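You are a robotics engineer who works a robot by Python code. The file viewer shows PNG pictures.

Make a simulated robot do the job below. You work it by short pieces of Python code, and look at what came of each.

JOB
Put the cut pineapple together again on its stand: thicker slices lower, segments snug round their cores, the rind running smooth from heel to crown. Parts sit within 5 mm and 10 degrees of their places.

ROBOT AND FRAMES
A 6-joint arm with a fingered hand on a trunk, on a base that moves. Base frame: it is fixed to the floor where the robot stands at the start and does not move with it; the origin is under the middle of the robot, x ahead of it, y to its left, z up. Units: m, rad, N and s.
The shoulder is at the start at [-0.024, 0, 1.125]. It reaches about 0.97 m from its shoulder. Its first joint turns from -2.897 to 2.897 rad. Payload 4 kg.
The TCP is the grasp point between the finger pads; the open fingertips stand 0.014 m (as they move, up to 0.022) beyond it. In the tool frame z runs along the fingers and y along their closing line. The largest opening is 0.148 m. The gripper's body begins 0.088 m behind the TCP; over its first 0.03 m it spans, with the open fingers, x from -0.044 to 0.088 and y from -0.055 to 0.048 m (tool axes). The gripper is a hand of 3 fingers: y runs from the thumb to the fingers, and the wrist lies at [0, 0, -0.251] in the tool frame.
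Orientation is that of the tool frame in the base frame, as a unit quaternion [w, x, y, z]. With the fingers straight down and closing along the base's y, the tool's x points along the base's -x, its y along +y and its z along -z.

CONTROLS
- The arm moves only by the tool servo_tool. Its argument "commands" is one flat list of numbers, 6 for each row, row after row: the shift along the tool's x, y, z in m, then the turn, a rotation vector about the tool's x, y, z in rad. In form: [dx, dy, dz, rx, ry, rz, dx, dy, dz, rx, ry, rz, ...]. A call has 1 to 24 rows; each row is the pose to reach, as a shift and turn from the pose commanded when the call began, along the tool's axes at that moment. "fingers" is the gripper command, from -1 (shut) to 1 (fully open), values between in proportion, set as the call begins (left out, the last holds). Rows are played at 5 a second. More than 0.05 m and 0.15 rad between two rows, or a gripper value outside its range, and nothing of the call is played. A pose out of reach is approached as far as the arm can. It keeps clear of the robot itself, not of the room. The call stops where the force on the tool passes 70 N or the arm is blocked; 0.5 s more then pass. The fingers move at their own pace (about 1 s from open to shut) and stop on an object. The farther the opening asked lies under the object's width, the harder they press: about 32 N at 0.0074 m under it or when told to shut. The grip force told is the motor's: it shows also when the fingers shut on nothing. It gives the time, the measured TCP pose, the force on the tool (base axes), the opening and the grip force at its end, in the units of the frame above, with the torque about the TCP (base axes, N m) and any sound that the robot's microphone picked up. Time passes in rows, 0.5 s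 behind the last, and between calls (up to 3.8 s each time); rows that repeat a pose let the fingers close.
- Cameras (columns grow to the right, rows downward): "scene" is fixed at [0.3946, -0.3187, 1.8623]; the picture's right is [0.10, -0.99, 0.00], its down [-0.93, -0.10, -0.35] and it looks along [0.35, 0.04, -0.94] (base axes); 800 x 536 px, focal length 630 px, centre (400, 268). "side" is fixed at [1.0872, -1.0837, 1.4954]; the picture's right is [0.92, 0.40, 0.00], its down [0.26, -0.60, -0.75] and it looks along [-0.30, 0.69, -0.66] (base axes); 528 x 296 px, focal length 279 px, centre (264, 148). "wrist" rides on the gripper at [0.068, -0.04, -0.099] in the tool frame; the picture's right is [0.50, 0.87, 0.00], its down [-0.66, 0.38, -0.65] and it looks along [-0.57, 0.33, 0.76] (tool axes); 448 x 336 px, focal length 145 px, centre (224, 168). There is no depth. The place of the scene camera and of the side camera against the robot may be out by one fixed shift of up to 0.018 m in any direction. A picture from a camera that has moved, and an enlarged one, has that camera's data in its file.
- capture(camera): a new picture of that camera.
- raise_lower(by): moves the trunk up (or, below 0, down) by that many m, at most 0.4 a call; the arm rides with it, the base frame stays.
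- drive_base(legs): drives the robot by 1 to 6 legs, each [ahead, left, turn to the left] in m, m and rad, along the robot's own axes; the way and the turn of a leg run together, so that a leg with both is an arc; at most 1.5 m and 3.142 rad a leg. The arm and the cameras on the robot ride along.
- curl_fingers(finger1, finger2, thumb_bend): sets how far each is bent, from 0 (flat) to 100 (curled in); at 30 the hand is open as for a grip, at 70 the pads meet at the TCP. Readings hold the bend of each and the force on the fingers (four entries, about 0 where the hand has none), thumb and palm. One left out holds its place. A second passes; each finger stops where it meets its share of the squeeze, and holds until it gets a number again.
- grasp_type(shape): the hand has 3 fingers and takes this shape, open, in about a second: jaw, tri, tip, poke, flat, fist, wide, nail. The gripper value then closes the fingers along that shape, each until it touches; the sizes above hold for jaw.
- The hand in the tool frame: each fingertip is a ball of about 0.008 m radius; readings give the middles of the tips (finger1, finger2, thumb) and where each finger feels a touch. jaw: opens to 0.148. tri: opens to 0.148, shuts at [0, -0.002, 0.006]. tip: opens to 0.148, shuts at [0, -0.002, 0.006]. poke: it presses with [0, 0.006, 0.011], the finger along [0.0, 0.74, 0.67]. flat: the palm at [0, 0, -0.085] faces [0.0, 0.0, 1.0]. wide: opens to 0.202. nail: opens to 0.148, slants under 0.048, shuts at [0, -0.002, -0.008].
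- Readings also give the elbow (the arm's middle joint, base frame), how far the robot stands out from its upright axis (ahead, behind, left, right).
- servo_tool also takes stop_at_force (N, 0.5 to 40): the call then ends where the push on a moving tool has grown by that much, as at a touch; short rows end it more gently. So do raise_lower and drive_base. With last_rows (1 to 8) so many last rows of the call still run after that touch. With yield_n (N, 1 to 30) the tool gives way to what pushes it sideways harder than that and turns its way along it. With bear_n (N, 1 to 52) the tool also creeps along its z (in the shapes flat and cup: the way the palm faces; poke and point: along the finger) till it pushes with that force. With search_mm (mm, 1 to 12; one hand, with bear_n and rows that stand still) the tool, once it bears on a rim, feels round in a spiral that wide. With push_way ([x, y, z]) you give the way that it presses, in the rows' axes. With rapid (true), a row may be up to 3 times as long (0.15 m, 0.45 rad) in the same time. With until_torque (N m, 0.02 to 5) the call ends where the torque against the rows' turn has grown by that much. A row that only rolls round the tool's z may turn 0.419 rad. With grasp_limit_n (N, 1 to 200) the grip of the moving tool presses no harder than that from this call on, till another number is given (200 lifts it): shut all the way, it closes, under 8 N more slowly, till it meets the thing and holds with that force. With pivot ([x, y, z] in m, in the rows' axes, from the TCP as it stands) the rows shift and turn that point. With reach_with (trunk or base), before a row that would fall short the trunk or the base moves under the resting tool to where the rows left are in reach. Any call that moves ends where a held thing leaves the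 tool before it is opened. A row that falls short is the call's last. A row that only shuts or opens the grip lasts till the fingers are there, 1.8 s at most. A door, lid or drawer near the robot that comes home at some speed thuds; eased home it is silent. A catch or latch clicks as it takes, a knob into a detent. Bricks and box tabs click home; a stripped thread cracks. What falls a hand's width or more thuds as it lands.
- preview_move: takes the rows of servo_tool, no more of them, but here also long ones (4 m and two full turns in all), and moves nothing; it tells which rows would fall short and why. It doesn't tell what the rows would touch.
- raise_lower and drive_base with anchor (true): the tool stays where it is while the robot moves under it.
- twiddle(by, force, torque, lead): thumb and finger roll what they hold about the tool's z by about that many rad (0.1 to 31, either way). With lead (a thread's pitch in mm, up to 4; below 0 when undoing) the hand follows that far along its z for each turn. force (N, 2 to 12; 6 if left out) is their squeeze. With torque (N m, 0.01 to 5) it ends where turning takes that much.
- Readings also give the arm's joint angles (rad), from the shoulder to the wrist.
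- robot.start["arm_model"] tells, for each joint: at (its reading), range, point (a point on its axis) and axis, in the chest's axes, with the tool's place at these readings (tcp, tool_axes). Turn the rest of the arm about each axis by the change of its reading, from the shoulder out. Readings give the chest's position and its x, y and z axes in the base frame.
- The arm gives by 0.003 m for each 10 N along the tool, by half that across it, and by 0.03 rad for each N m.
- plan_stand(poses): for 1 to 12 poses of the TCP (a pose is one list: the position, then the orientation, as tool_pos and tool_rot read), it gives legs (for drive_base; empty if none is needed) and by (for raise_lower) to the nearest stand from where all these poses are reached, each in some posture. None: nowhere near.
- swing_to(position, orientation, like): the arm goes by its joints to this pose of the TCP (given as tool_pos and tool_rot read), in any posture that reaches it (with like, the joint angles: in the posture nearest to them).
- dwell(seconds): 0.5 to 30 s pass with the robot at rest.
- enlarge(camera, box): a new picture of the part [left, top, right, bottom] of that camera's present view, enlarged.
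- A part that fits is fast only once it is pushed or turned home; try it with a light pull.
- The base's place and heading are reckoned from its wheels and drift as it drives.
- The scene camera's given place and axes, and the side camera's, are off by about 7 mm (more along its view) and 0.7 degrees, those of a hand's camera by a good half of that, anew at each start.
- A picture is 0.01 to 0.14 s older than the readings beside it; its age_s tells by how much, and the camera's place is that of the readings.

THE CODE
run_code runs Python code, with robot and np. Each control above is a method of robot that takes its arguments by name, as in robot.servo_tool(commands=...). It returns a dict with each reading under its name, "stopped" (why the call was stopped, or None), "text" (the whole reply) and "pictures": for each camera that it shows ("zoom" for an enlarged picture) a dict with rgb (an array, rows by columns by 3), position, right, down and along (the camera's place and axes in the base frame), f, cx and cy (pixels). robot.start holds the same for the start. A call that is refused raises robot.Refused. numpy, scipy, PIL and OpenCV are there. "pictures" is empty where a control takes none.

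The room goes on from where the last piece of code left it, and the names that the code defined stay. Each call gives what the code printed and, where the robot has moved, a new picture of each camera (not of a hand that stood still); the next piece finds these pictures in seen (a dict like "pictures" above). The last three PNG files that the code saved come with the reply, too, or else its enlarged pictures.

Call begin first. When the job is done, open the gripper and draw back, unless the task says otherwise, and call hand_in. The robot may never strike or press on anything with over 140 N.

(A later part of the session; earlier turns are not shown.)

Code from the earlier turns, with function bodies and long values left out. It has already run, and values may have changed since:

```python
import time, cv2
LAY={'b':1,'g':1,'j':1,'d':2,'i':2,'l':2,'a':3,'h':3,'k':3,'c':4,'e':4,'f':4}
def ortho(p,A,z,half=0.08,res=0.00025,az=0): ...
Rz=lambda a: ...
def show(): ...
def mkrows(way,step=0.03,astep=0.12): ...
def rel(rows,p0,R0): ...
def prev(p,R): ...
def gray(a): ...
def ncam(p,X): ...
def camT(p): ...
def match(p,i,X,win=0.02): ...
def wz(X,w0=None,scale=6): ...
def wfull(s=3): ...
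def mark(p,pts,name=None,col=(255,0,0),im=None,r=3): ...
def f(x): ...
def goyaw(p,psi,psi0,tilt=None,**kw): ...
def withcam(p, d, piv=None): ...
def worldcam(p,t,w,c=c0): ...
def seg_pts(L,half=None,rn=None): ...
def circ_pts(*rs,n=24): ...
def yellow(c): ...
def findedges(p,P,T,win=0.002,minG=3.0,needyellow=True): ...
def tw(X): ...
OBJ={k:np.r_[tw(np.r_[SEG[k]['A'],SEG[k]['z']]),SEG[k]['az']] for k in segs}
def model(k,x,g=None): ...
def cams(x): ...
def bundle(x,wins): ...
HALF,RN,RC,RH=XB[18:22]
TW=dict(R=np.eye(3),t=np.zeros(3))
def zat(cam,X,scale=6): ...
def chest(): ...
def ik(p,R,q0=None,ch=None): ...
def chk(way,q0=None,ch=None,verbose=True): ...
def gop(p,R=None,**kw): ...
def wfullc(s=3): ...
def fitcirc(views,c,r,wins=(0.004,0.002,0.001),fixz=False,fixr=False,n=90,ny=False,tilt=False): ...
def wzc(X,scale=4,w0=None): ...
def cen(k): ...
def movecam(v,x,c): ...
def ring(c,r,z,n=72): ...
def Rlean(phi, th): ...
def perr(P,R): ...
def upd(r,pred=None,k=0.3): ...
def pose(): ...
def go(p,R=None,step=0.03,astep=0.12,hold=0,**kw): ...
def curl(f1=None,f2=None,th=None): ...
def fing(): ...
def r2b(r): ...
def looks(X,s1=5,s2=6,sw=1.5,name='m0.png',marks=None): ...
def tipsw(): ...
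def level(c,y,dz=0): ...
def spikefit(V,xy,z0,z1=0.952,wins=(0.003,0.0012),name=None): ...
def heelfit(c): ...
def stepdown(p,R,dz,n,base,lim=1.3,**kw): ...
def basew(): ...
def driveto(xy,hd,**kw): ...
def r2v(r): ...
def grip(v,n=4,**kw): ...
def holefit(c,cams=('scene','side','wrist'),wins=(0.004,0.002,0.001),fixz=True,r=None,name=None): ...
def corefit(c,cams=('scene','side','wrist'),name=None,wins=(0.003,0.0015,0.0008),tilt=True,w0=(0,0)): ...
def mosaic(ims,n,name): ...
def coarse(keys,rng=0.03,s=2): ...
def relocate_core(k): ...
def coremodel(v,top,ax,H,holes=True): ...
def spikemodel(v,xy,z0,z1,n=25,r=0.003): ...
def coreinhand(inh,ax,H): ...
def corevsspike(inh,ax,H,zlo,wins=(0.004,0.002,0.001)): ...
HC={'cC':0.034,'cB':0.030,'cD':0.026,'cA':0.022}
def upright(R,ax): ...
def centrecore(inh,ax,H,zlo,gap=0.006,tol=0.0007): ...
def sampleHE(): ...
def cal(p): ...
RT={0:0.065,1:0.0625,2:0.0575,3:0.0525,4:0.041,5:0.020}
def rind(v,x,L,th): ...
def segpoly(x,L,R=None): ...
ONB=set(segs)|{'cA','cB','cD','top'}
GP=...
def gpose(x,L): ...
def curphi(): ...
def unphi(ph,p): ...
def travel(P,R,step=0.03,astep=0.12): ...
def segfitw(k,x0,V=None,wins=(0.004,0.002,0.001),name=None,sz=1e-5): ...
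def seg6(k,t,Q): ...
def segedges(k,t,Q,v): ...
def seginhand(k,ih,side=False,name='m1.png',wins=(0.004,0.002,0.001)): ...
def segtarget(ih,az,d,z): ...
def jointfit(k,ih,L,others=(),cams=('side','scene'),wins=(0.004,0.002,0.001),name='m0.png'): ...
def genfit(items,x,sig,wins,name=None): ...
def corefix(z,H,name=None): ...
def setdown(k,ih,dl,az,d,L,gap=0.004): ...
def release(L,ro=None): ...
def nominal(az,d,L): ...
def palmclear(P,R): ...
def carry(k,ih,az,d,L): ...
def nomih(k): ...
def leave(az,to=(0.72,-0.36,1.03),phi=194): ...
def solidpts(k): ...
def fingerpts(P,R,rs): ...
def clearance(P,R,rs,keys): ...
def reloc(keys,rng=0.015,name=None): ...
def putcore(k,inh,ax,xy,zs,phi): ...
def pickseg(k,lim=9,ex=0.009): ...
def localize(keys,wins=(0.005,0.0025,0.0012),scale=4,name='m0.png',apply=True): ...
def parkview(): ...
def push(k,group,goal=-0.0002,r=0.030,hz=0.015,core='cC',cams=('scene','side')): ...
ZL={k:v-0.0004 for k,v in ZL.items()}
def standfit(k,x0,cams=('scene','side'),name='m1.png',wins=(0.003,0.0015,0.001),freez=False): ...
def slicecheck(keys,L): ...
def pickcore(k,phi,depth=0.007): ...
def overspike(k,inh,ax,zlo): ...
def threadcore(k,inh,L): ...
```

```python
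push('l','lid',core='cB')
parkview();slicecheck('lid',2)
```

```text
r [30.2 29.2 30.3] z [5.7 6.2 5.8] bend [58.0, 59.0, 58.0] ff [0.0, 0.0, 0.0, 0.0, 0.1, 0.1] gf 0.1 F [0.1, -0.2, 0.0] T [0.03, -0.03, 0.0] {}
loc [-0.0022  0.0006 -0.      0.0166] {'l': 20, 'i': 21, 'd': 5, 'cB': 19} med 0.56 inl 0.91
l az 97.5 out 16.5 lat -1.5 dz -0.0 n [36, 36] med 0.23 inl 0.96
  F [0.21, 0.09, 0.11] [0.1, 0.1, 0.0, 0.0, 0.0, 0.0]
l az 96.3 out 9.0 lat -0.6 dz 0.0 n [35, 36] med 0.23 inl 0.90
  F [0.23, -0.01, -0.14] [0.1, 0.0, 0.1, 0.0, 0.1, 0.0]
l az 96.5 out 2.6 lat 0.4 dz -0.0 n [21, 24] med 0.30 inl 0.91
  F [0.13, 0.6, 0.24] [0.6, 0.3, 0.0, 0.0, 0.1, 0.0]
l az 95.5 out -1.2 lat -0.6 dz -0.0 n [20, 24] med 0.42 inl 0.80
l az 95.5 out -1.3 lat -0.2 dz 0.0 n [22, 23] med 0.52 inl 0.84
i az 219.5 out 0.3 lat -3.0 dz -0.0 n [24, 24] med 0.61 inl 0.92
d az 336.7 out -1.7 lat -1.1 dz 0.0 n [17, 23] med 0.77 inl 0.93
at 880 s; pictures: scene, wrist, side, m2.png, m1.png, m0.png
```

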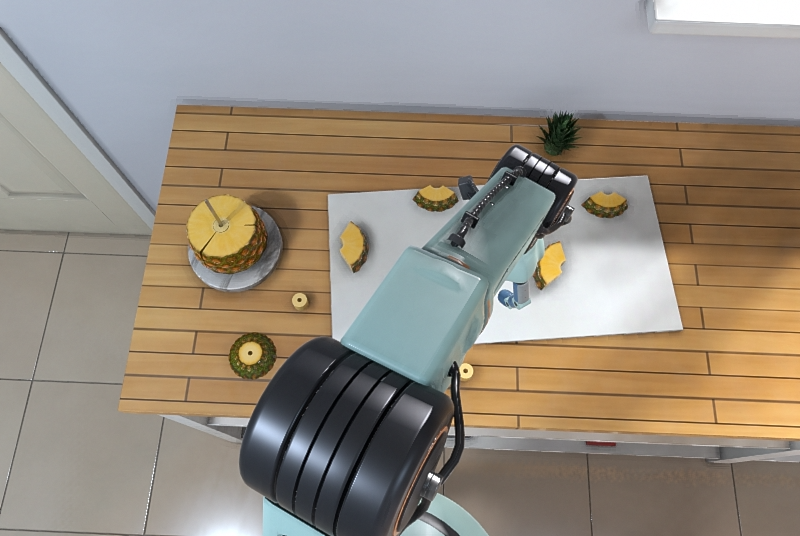

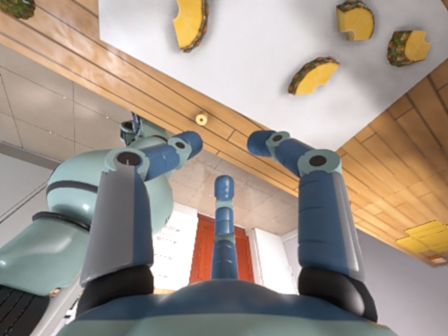

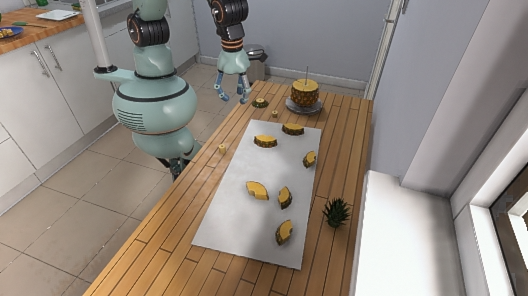

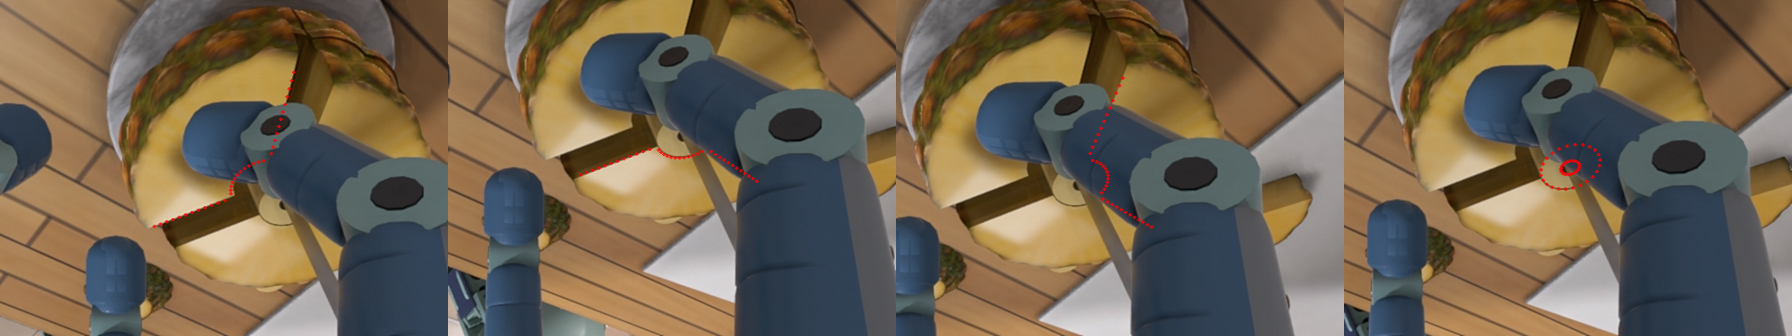

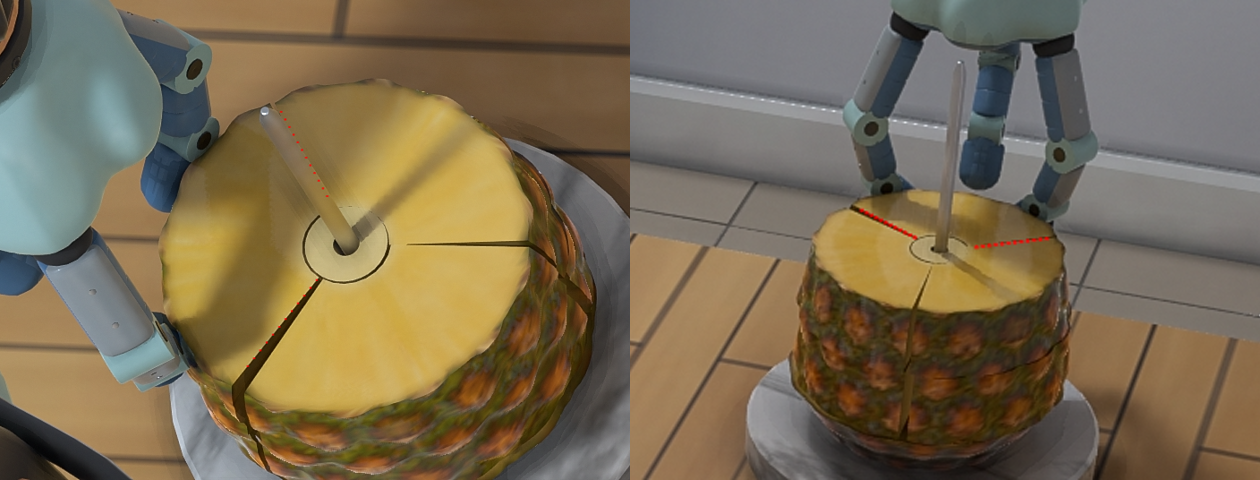

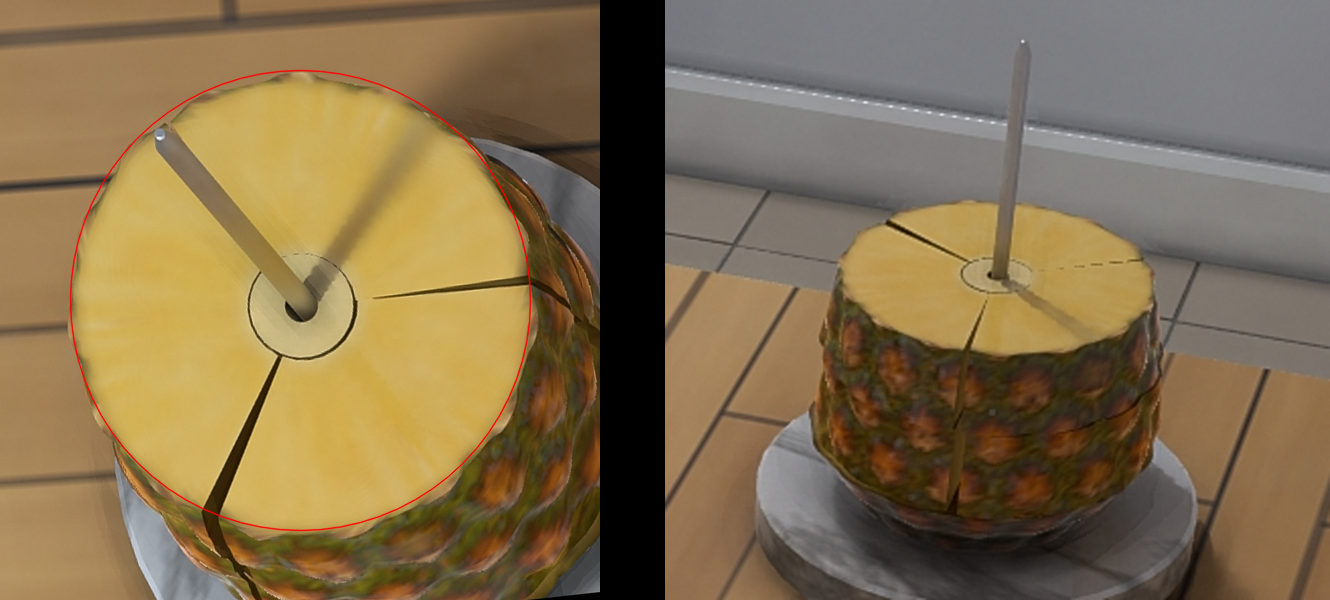

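```python
travel([0.70,-0.38,0.97],Rlean(225,0)[0])
reloc(['a','k','h','e','c','cD','cA'],name='m0.png')
print(TW)
inh,ax=pickcore('cD',225,0.007)
```

```text
coarse 2532 959 0.007499999999999993 -0.001500000000000003 1.0
loc [-0.0005 -0.0006 -0.0004  0.0022] {'a': 35, 'k': 33, 'h': 17, 'e': 36, 'c': 36, 'cD': 48, 'cA': 48} med 0.53 inl 0.90
base (array([ 0.2379, -0.2375]), np.float64(1.6606224134154288))
{'R': array([[ 1.    ,  0.0004,  0.    ],
       [-0.0004,  1.    ,  0.    ],
       [ 0.    ,  0.    ,  1.    ]]), 't': array([-0.0013, -0.0067,  0.    ])}
  r [27.5 27.7 28. ] z [6.1 5.6 6.8] bend [59.0, 59.0, 60.0] ff [0.0, 0.0, 0.0, 0.1, 0.1, 0.0] gf 0.0 F [-0.3, 0.9, -0.3] T [-0.01, 0.02, -0.02] {}
hole [ 0.6092 -0.4118  0.7877] [36] 0.09
diff [-0.0003 -0.0011  0.    ]
hole [ 0.6095 -0.4117  0.7877] [36] 0.08
  r [23.3 23.4 24.4] z [6.1 6.2 6.1] bend [62.0, 62.0, 61.0] ff [0.1, 0.1, 0.0, 0.0, 0.0, 0.1] gf 0.1 F [-1.0, -0.4, -0.6] T [0.0, 0.01, -0.02] {}
  r [18.1 18.1 19.1] z [5.8 5.9 6. ] bend [65.0, 64.0, 63.0] ff [3.0, 2.7, 0.0, 0.0, 2.7, 0.0] gf 4.0 F [-0.1, 0.2, 0.5] T [0.01, 0.0, -0.02] {'touch': [[0.0107, 0.0057, 0.0061], [-0.0106, 0.007, 0.0063], [0.0007, -0.0135, 0.0044]]}
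inhand [-0.0007 -0.0007  0.0005] [-0.0192 -0.0193 -0.9996] n [62] med 0.22 inl 0.98
at 895 s; pictures: scene, wrist, side, m0.png, m1.png
```

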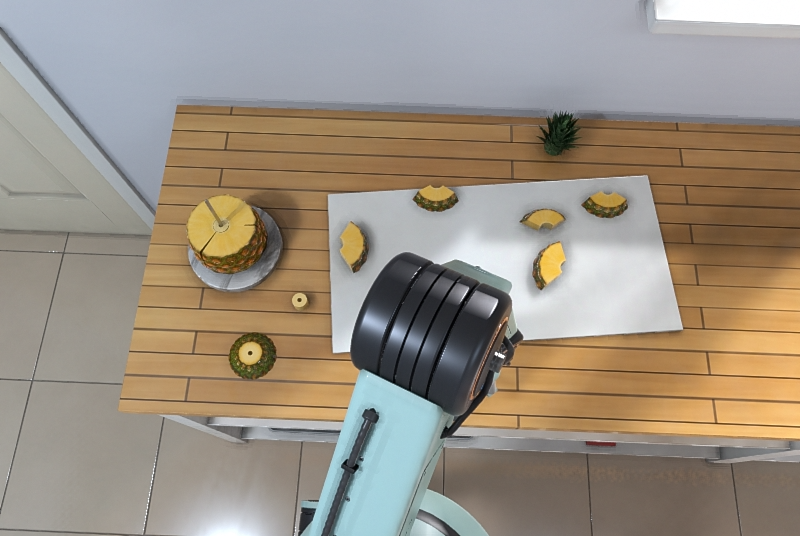

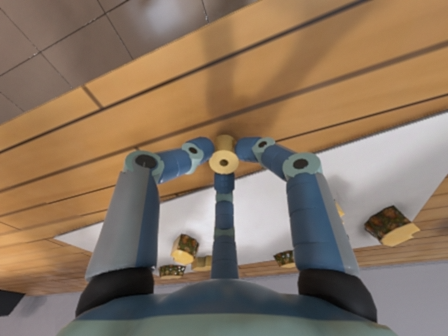

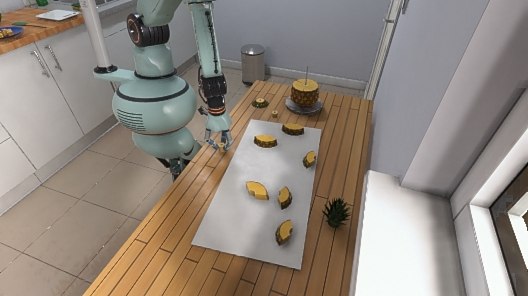

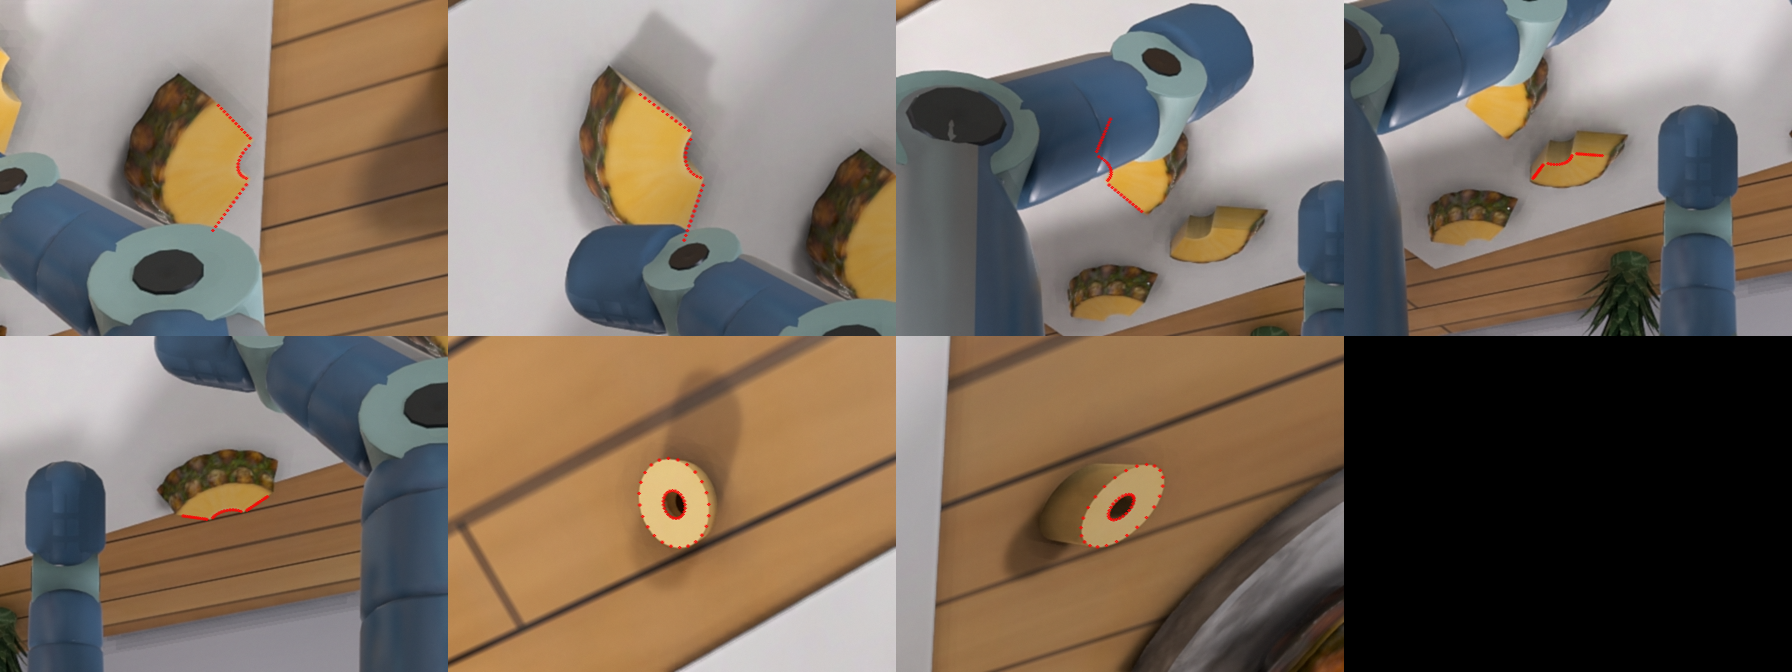

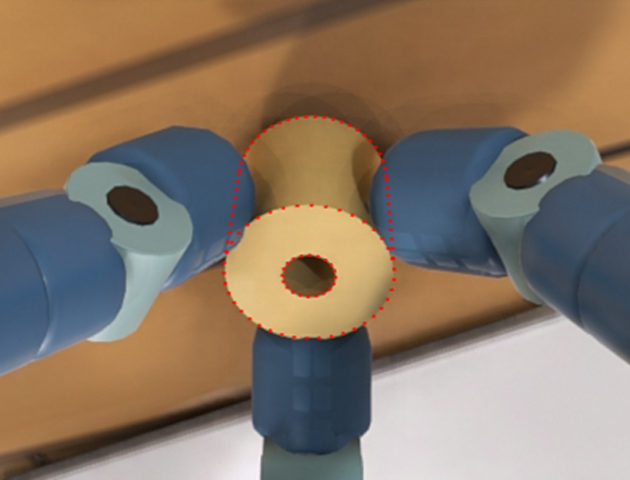

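```python
inh,ax,d,bot=overspike('cD',inh,ax,0.878)
```

```text
spike [0.7965 0.0271 0.003 ] [50, 50] med 0.18
inhand [-0.0007 -0.0003  0.001 ] [ 0.0108  0.0098 -0.9999] n [68] med 0.29 inl 0.99
delta [0.0012 0.002  0.0008 0.    ] n [44, 50, 50] med 0.18 inl 0.96 bottom off mm [2.3 1.8] z 0.9799 axis [-0.0008  0.0405  0.9992]
inhand [-0.0007 -0.0003  0.001 ] [ 0.0114  0.0117 -0.9999] n [65] med 0.31 inl 1.00
delta [0.0007 0.0007 0.0006 0.    ] n [44, 50, 50] med 0.17 inl 0.95 bottom off mm [-0.5 -1.7] z 0.9664 axis [0.0046 0.0059 1.    ]
inhand [-0.0009 -0.0004  0.0008] [-0.0099 -0.0072 -0.9999] n [66] med 0.28 inl 0.97
delta [0.0009 0.0009 0.0011 0.0001] n [46, 50, 50] med 0.16 inl 0.95 bottom off mm [0.6 0.4] z 0.9667 axis [-0.0002 -0.0328  0.9995]
inhand [-0.0009 -0.0003  0.0007] [-0.0138  0.0045 -0.9999] n [67] med 0.30 inl 0.97
delta [0.0007 0.0018 0.0016 0.0001] n [46, 50, 50] med 0.15 inl 0.95 bottom off mm [-0.2  0.4] z 0.9670 axis [0.0068 0.0046 1.    ]
at 906 s; pictures: scene, wrist, side, m1.png, m0.png
```

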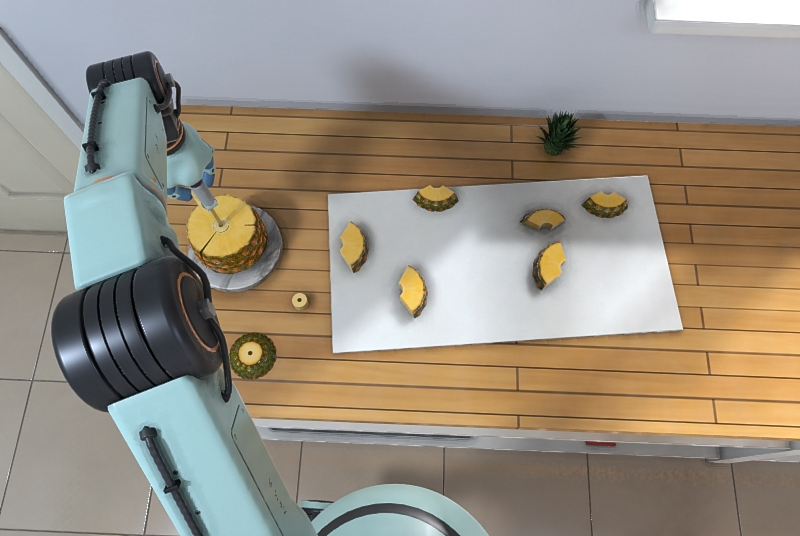

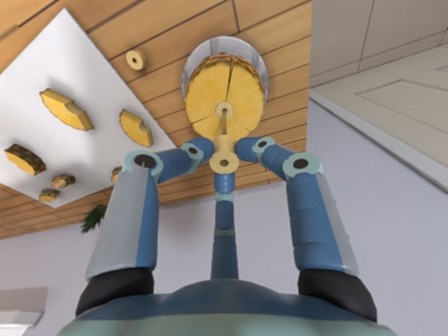

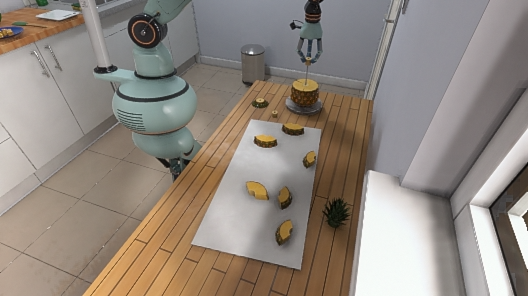

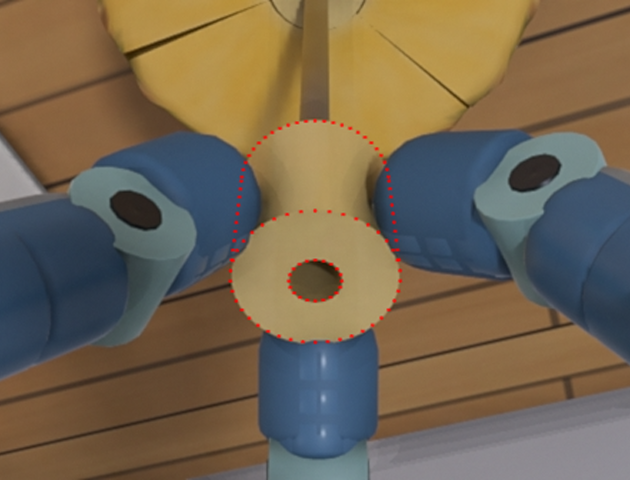

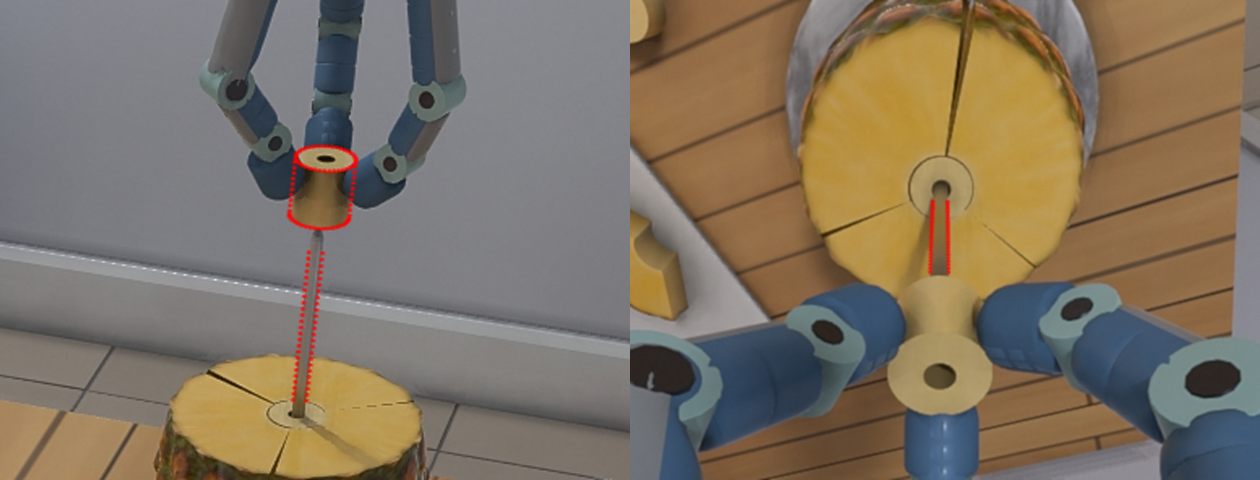

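```python
def slide(zend,dz,F0,limz=1.5,limxy=4.0,gain=0.0005):
    p,R=pose();p=p.copy()
    while p[2]>zend+1e-5:
        p[2]=max(zend,p[2]-dz)
        r=go(p,R,step=0.002 if dz<0.006 else 0.004,hold=4)
        F=np.array(r.get('mean force',r['wrist_force']))-F0
        print('z %.4f'%p[2],'dF',np.round(F,1),r['finger forces'][:2],r['finger forces'][4])
        if r['stopped'] or F[2]>limz or np.hypot(*F[:2])>limxy:return False
        if np.hypot(*F[:2])>0.6:p[:2]+=np.clip(gain*F[:2],-0.001,0.001)
    return True
def threadcore(k,inh,L):
    H=HC[k];p,R=pose();F0=np.array([0,0,-0.15])
    if not slide(p[2]-0.016,0.004,F0,1.3):return 'stuck at entry'
    zc=ZL[L]+inh[2]
    if not slide(zc+0.004,0.009,F0,2.0):return 'stuck'
    ok=slide(zc-0.004,0.001,F0,0.7)
    print('bottom gap',pose()[0][2]-zc)
    return 'touch' if not ok else 'no touch'
print(threadcore('cD',inh,3))
```

```text
z 0.9881 dF [-0.2  0.1 -0.1] [4.3, 3.8] 3.9
z 0.9841 dF [ 0.  -0.2 -0. ] [4.2, 3.9] 4.0
z 0.9801 dF [ 0.2  0.1 -0.1] [4.1, 3.6] 4.2
z 0.9761 dF [ 0.2 -0.4 -0.1] [4.5, 3.8] 4.6
z 0.9669 dF [ 0.2 -0.3  0.2] [4.7, 3.9] 4.6
z 0.9579 dF [ 0.1 -0.2 -0.2] [4.6, 4.4] 4.7
z 0.9489 dF [ 0.4 -0.1  0.2] [3.7, 3.2] 3.6
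z 0.9399 dF [-0.1 -0.  -0.2] [4.3, 3.9] 4.4
z 0.9309 dF [ 0.  -0.1 -0.3] [4.5, 3.8] 4.2
z 0.9219 dF [-0.1  0.  -0.2] [4.5, 3.9] 4.4
z 0.9129 dF [ 0.3 -0.1 -0. ] [4.7, 3.9] 4.8
z 0.9039 dF [ 0.2 -0.2  0.5] [5.4, 3.7] 4.9
z 0.9013 dF [ 0.1 -0.4  0.2] [4.9, 3.6] 5.0
z 0.9003 dF [-0.1 -0.   0.1] [4.9, 3.5] 4.9
z 0.8993 dF [ 0.1  0.  -0.4] [4.8, 3.5] 4.9
z 0.8983 dF [-0.3 -1.5  0.3] [4.2, 3.8] 5.4
z 0.8973 dF [ 0.4 -0.2  0.3] [4.5, 3.7] 4.6
z 0.8963 dF [ 0.  -0.4  1.1] [4.9, 3.9] 4.9
bottom gap -0.0011587292343017142
touch
at 930 s; pictures: scene, wrist, side
```

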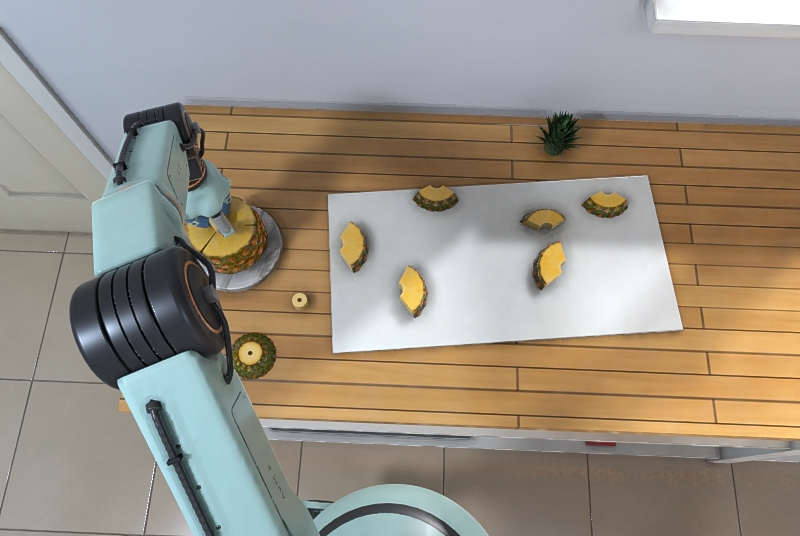

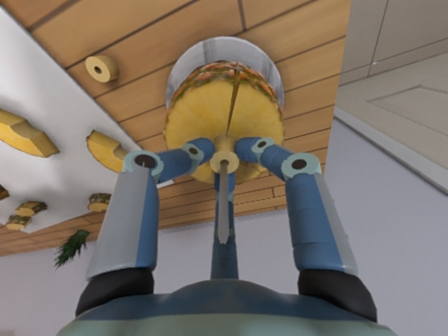

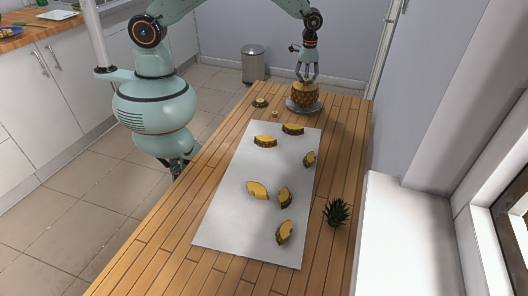

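```python
grip(r2v(0.027),5);p,R=pose();go(np.r_[p[:2],1.02],R,step=0.015)
parkview();CORE=corefix(ZL[3],0.026,'m1.png');OBJ['cD'][:3]=CORE
for k in 'akh':
    P,R=gpose(OBJ[k],3);print(k,P,clearance(P,R,[GP[3]['r']+0.009]*3,[j for j in ONB if j!=k]),clearance(P,R,[GP[3]['r']+0.009]*3,[k]))
for az in(97,217,337):
    P,R=segtarget(nomih('a'),az,0.017,ZL[3]);print(P,palmclear(P,R))
```

```text
r [28.3 26.5 26.4] z [5.5 6.4 5.6] bend [59.0, 60.0, 60.0] ff [0.0, 0.1, 0.0, 0.0, 0.0, 0.1] gf 0.0 F [-0.2, 0.7, 1.0] T [-0.01, -0.02, -0.01] {}
core off [-1.8 -0.4] n [81, 78] med 0.45 inl 0.86
a [ 0.8182 -0.1863  0.7892] [(61.6, 'cA'), (134.4, 'cA'), (52.4, 'k')] [(5.9, 'a'), (5.9, 'a'), (6.9, 'a')]
k [ 0.7447 -0.3024  0.7892] [(103.6, 'a'), (44.6, 'a'), (129.2, 'a')] [(5.9, 'k'), (5.9, 'k'), (6.9, 'k')]
h [ 0.8209 -0.5511  0.7896] [(42.8, 'e'), (108.1, 'e'), (51.8, 'e')] [(5.9, 'h'), (5.9, 'h'), (6.9, 'h')]
[0.7911 0.071  0.8926] 0.020600000000000063
[0.7612 0.0005 0.8926] 0.020600000000000063
[0.8372 0.0098 0.8926] 0.020600000000000063
at 937 s; pictures: scene, wrist, side, m1.png
```

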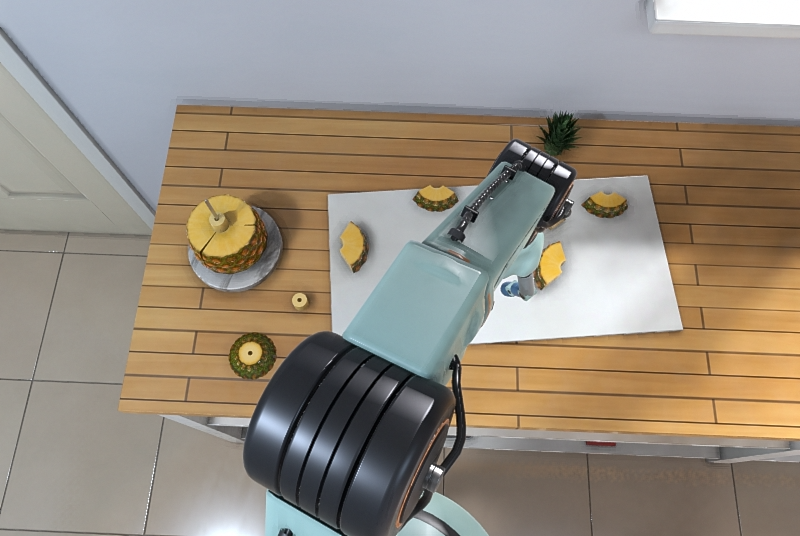

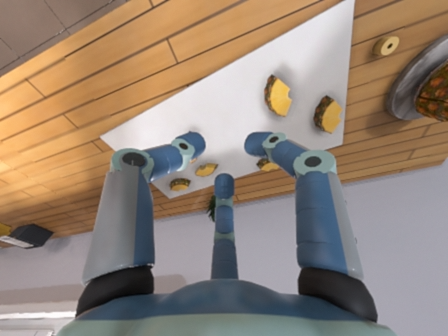

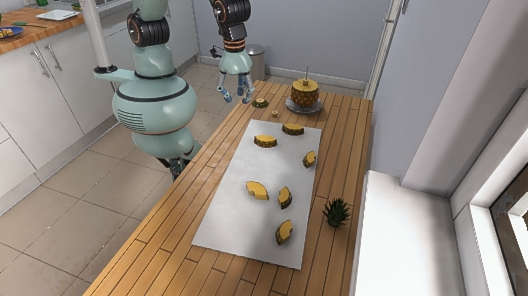

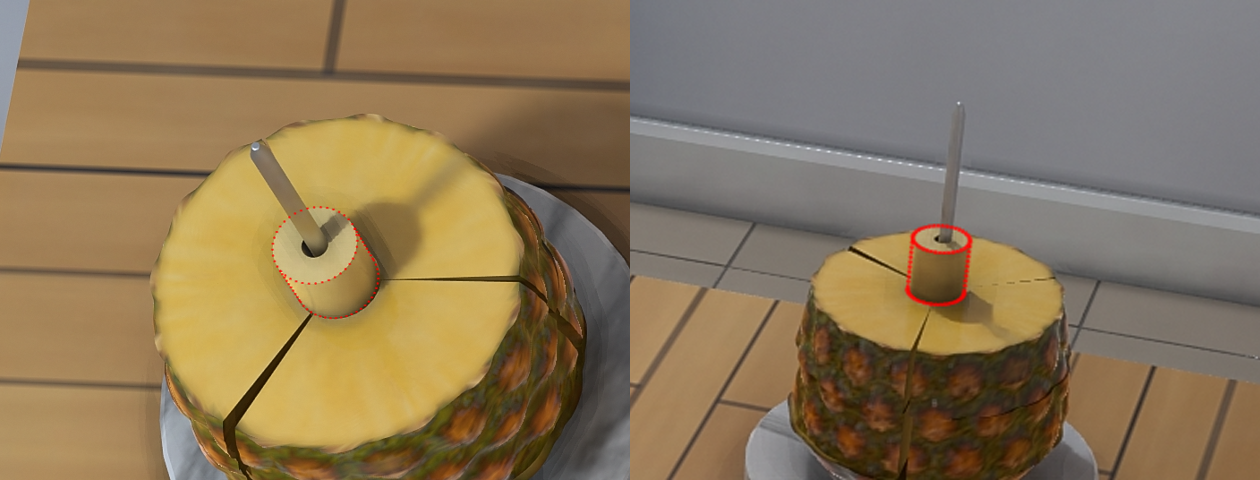

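```python
ih=pickseg('a')
```

```text
r [42.7 42.3 42.6] z [6.  6.  5.7] bend [51.0, 51.0, 51.0] ff [0.1, 0.0, 0.0, 0.1, 0.1, 0.1] gf 0.1 F [-0.6, 0.8, -0.4] T [0.0, -0.01, -0.03] {}
a [  0.8137  -0.1617   0.7932 -81.7056] moved [-0.6 -2.3 -0.   0.1] n [36] med 0.12 inl 0.97
a [  0.8132  -0.1603   0.7932 -81.4432] moved [-0.5  1.3 -0.   0.3] n [29] med 0.11 inl 0.97
  r [37.9 37.1 37.4] z [5.7 6.  6. ] bend [54.0, 54.0, 53.0] ff [0.0, 0.1, 0.1, 0.0, 0.0, 0.0] gf 0.1 F [0.8, 0.2, 0.0] T [0.01, -0.01, 0.01] {}
  r [31.8 31.6 33.1] z [4.8 5.1 4.6] bend [58.0, 58.0, 56.0] ff [5.3, 6.2, 0.1, 0.0, 7.0, 0.0] gf 8.7 F [0.3, 0.0, 0.8] T [0.0, -0.01, 0.0] {'touch': [[0.0257, 0.0098, 0.005], [-0.0233, 0.0113, 0.0047], [0.0, -0.0284, 0.0069]]}
  r [31.  30.8 33.7] z [5.7 5.1 5.5] bend [58.0, 58.0, 55.0] ff [5.3, 5.5, 0.0, 0.0, 7.5, 0.0] gf 9.2 F [-0.5, 0.5, -0.5] T [0.05, 0.03, 0.01] {'touch': [[0.0243, 0.01, 0.005], [-0.0241, 0.0104, 0.0056], [-0.0003, -0.0285, 0.0072]]}
[-0.3, 0.28, -0.7]
inhand shift mm [ 4.2  1.3 -4.7] rot deg [ 0.7 -3.2 -0.7] normal [-0.0565 -0.0124  0.9983] n [48] med 0.21 inl 0.90
at 951 s; pictures: scene, wrist, side, m2.png, m1.png
```

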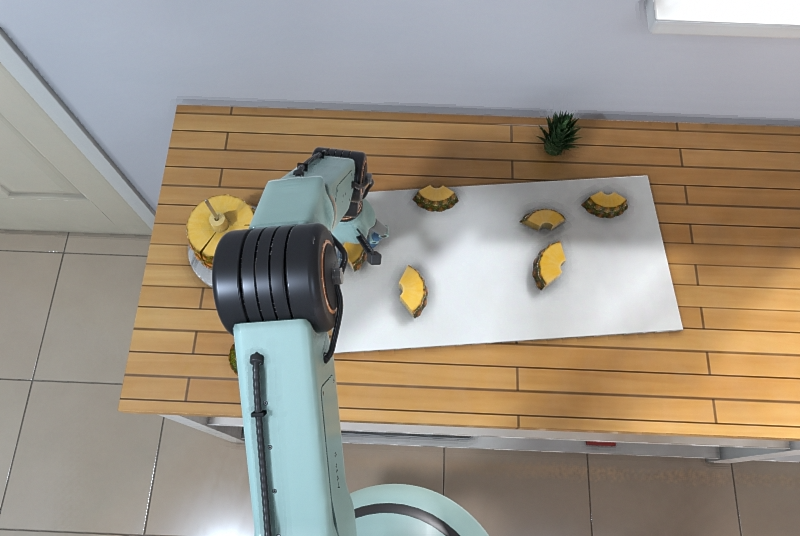

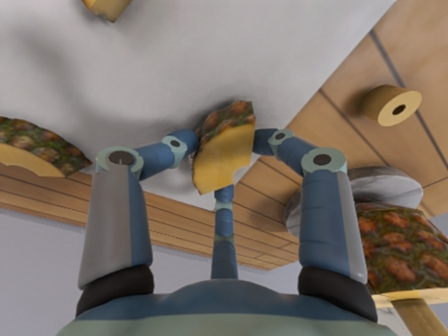

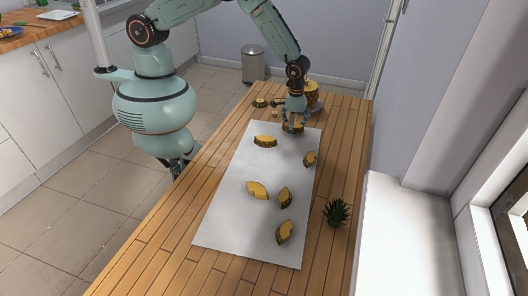

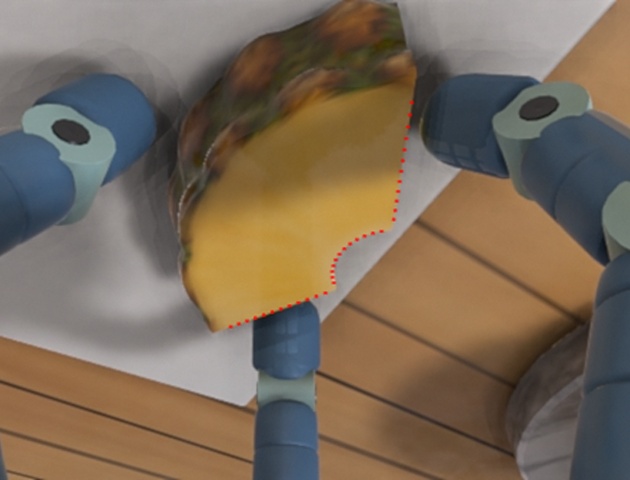

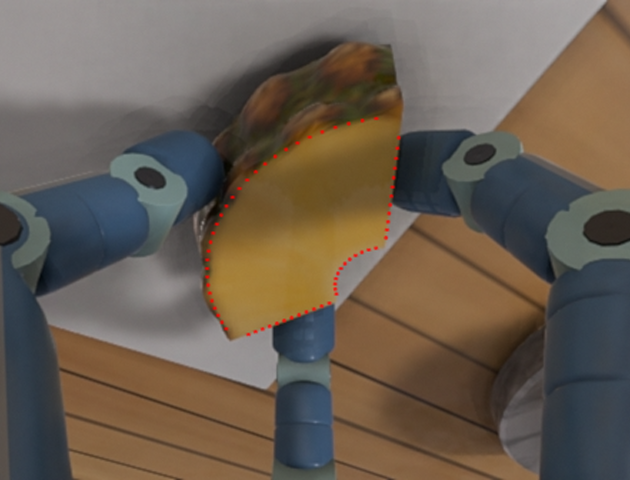

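```python
ih2=seginhand('a',ih,side=True,name='m1.png',wins=(0.005,0.003,0.0015,0.001))
print(ih[0],ih2[0])
r=upd(robot.dwell(seconds=3),k=0);print(r['mean force']);fing()
ih3=seginhand('a',ih2,side=True,name='m2.png')
print(ih3[0])
```

```text
inhand shift mm [-1.5 -1.4  2.5] rot deg [-1.6  1.  -0.5] normal [0.018  0.0285 0.9994] n [35, 36] med 0.61 inl 0.86
[-0.      0.0277 -0.004 ] [ 0.0011  0.0268 -0.0056]
[0.04, 0.03, -0.69]
  r [30.5 31.2 33.7] z [5.1 5.1 5.5] bend [58.0, 58.0, 55.0] ff [5.1, 5.2, 0.0, 0.0, 7.7, 0.0] gf 9.1 F [-0.3, 0.3, -0.6] T [0.0, 0.0, -0.01] {'touch': [[0.024, 0.0098, 0.0056], [-0.0251, 0.0101, 0.005], [-0.0001, -0.0283, 0.0068]]}
inhand shift mm [ 0.4  0.  -0.2] rot deg [-0.7  0.  -0.5] normal [0.0191 0.0399 0.999 ] n [34, 37] med 0.59 inl 0.86
[ 0.0004  0.0268 -0.005 ]
at 954 s; pictures: scene, wrist, side, m1.png, m2.png
```

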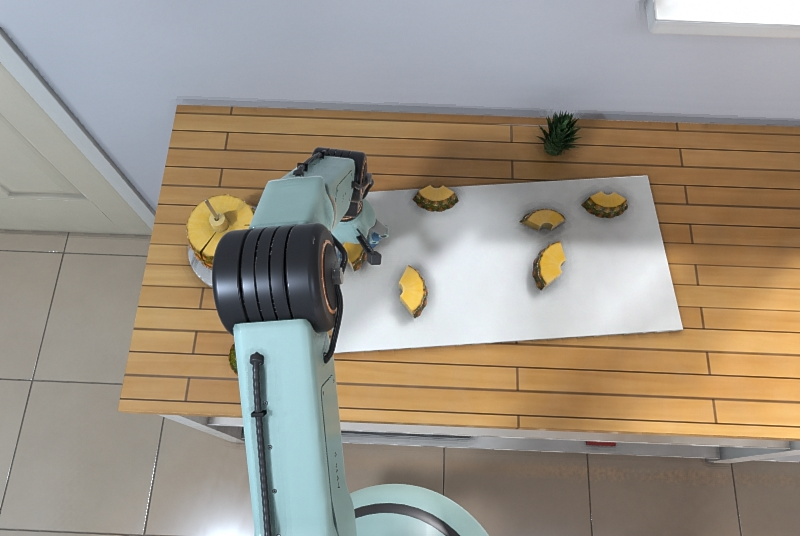

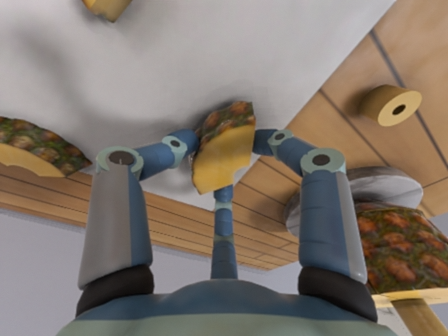

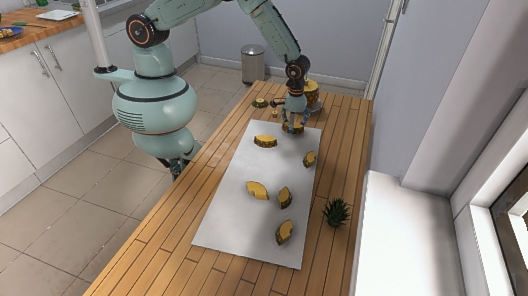

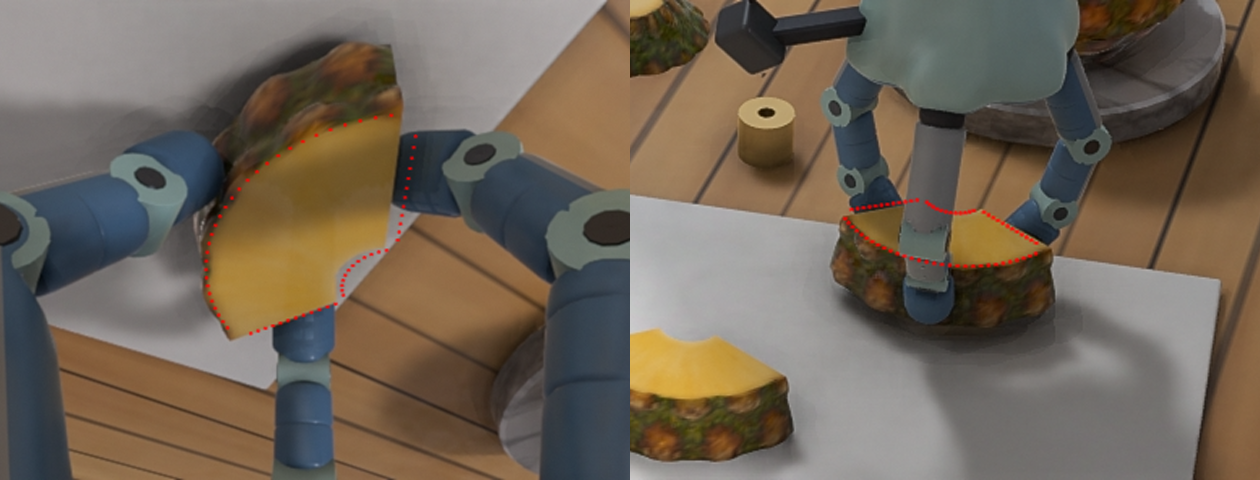

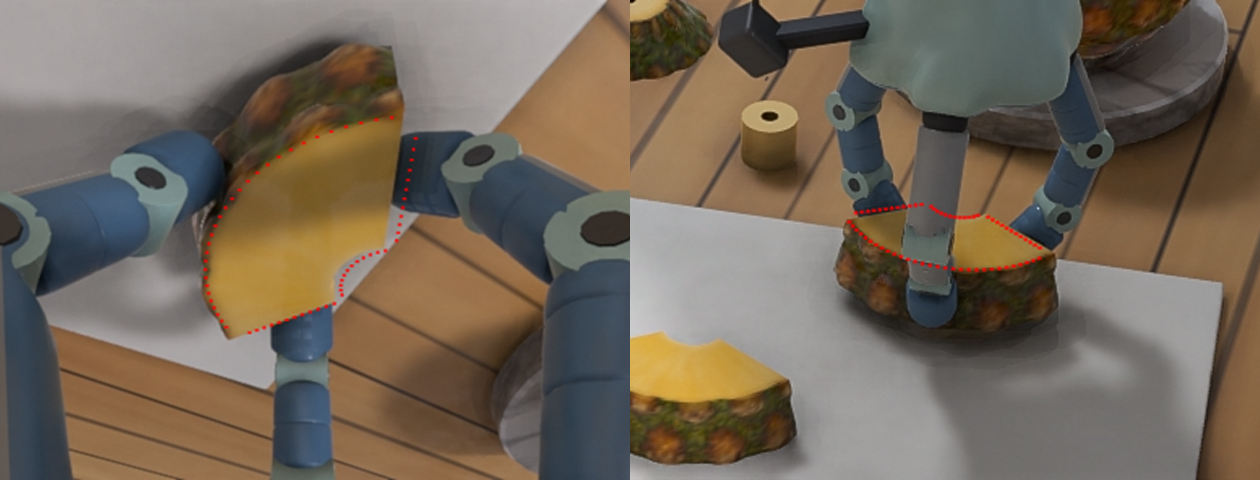

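```python
ims=[]
for k in 'khcef':
    x=OBJ[k];L=LAY[k];c=x[:3]+Rz(x[3])@[0.025,0,0];v=zat('scene',c)
    o=ortho(v,x[:2],x[2],0.065,0.00025,az=x[3])
    for r_,col in((RT[L],(255,0,0)),(RN,(255,0,0))):cv2.circle(o,(260,260),int(r_/0.00025),col,1,cv2.LINE_AA)
    ims.append(o)
mosaic(ims,3,'m0.png')
```

```text
at 954 s; pictures: m0.png
```

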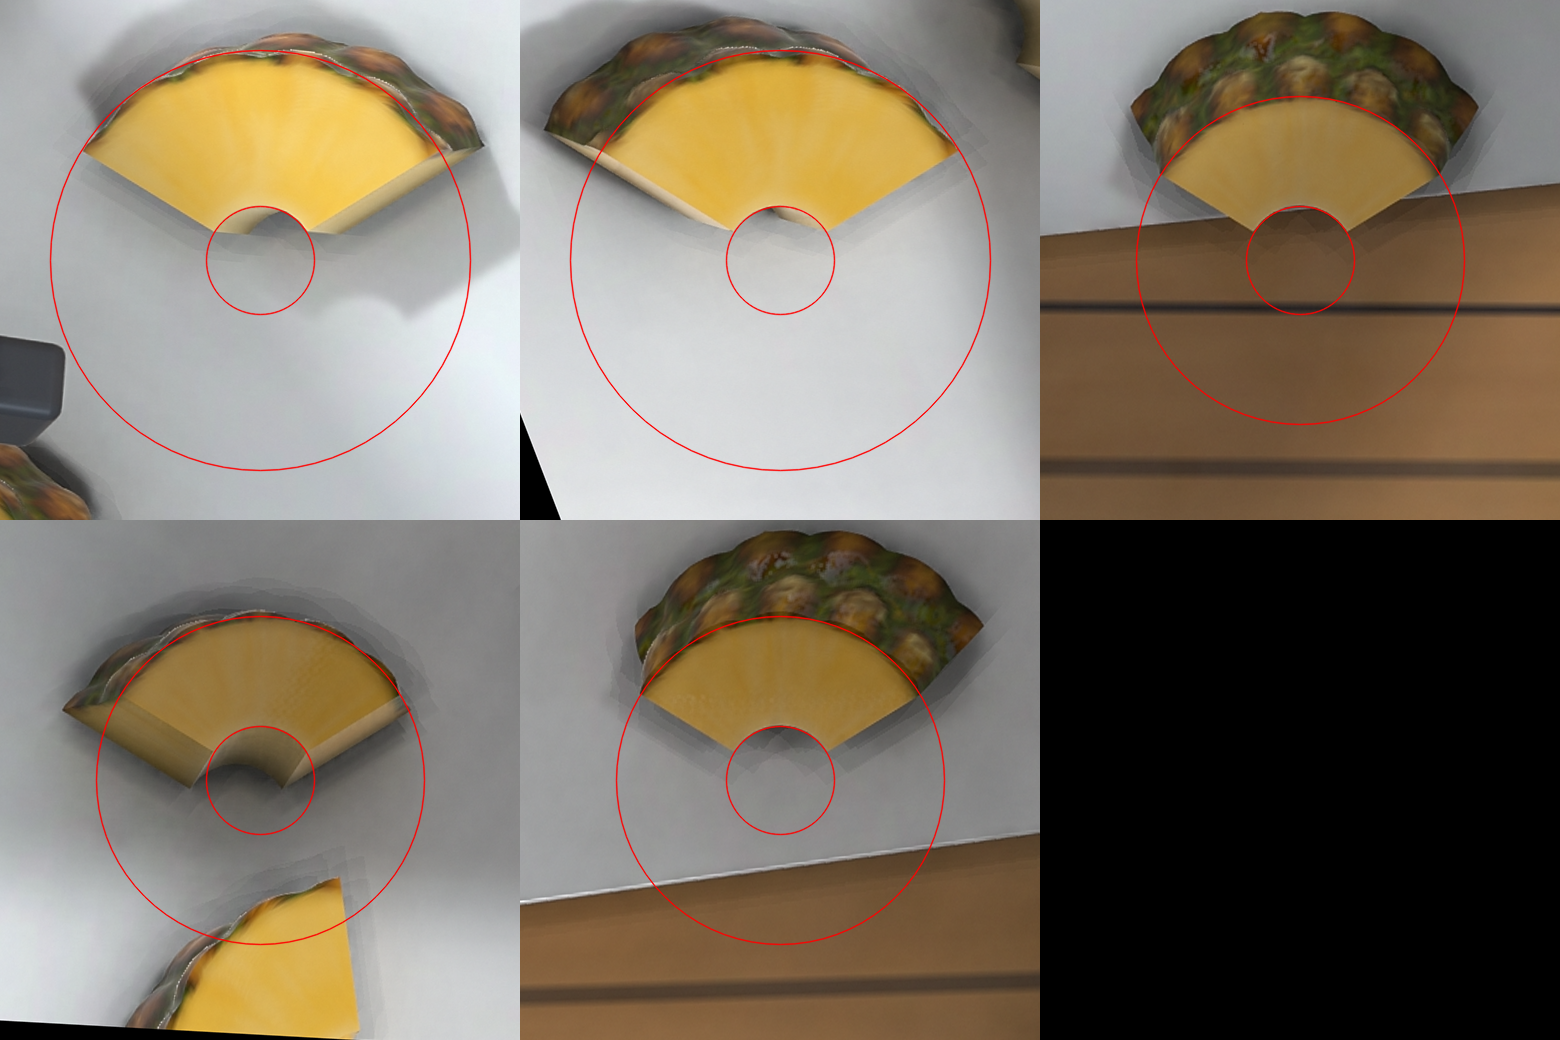

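```python
RT[3]=0.0513
ih=seginhand('a',ih,name='m1.png')
print(ih[0])
ih,dl=carry('a',ih,96.5,0.0175,3)
```

```text
inhand shift mm [ 3.  -0.5 -2.6] rot deg [ 0.7 -3.  -1.5] normal [-0.0516 -0.0108  0.9986] n [50] med 0.36 inl 0.88
[-0.0033  0.0267 -0.0016]
spike [0.7967 0.0275 0.0029] [41, 38] med 0.30
  r [31.  31.9 33.7] z [5.  5.2 5.5] bend [58.0, 58.0, 55.0] ff [4.6, 5.7, 0.1, 0.0, 8.6, 0.0] gf 8.9 F [0.0, 0.1, -0.6] T [-0.05, 0.0, -0.02] {'touch': [[0.0247, 0.009, 0.0049], [-0.0251, 0.0095, 0.0045], [0.0006, -0.0288, 0.0072]]}
shift [1.6 2.4 3. ] [-2.3 -2.4  1.8] delta [ 1.2  1.2  0.3 -0.9] n [52, 58, 53, 38, 24] med 0.37 inl 0.86
  az 98.3 out 28.6 lat -4.8 gap 15.3 normal [-0.0474  0.0374  0.9982] hand z [ 0.0553  0.0119 -0.9984]
palm clearance mm 17.5
at 970 s; pictures: scene, wrist, side, m1.png, m0.png
```

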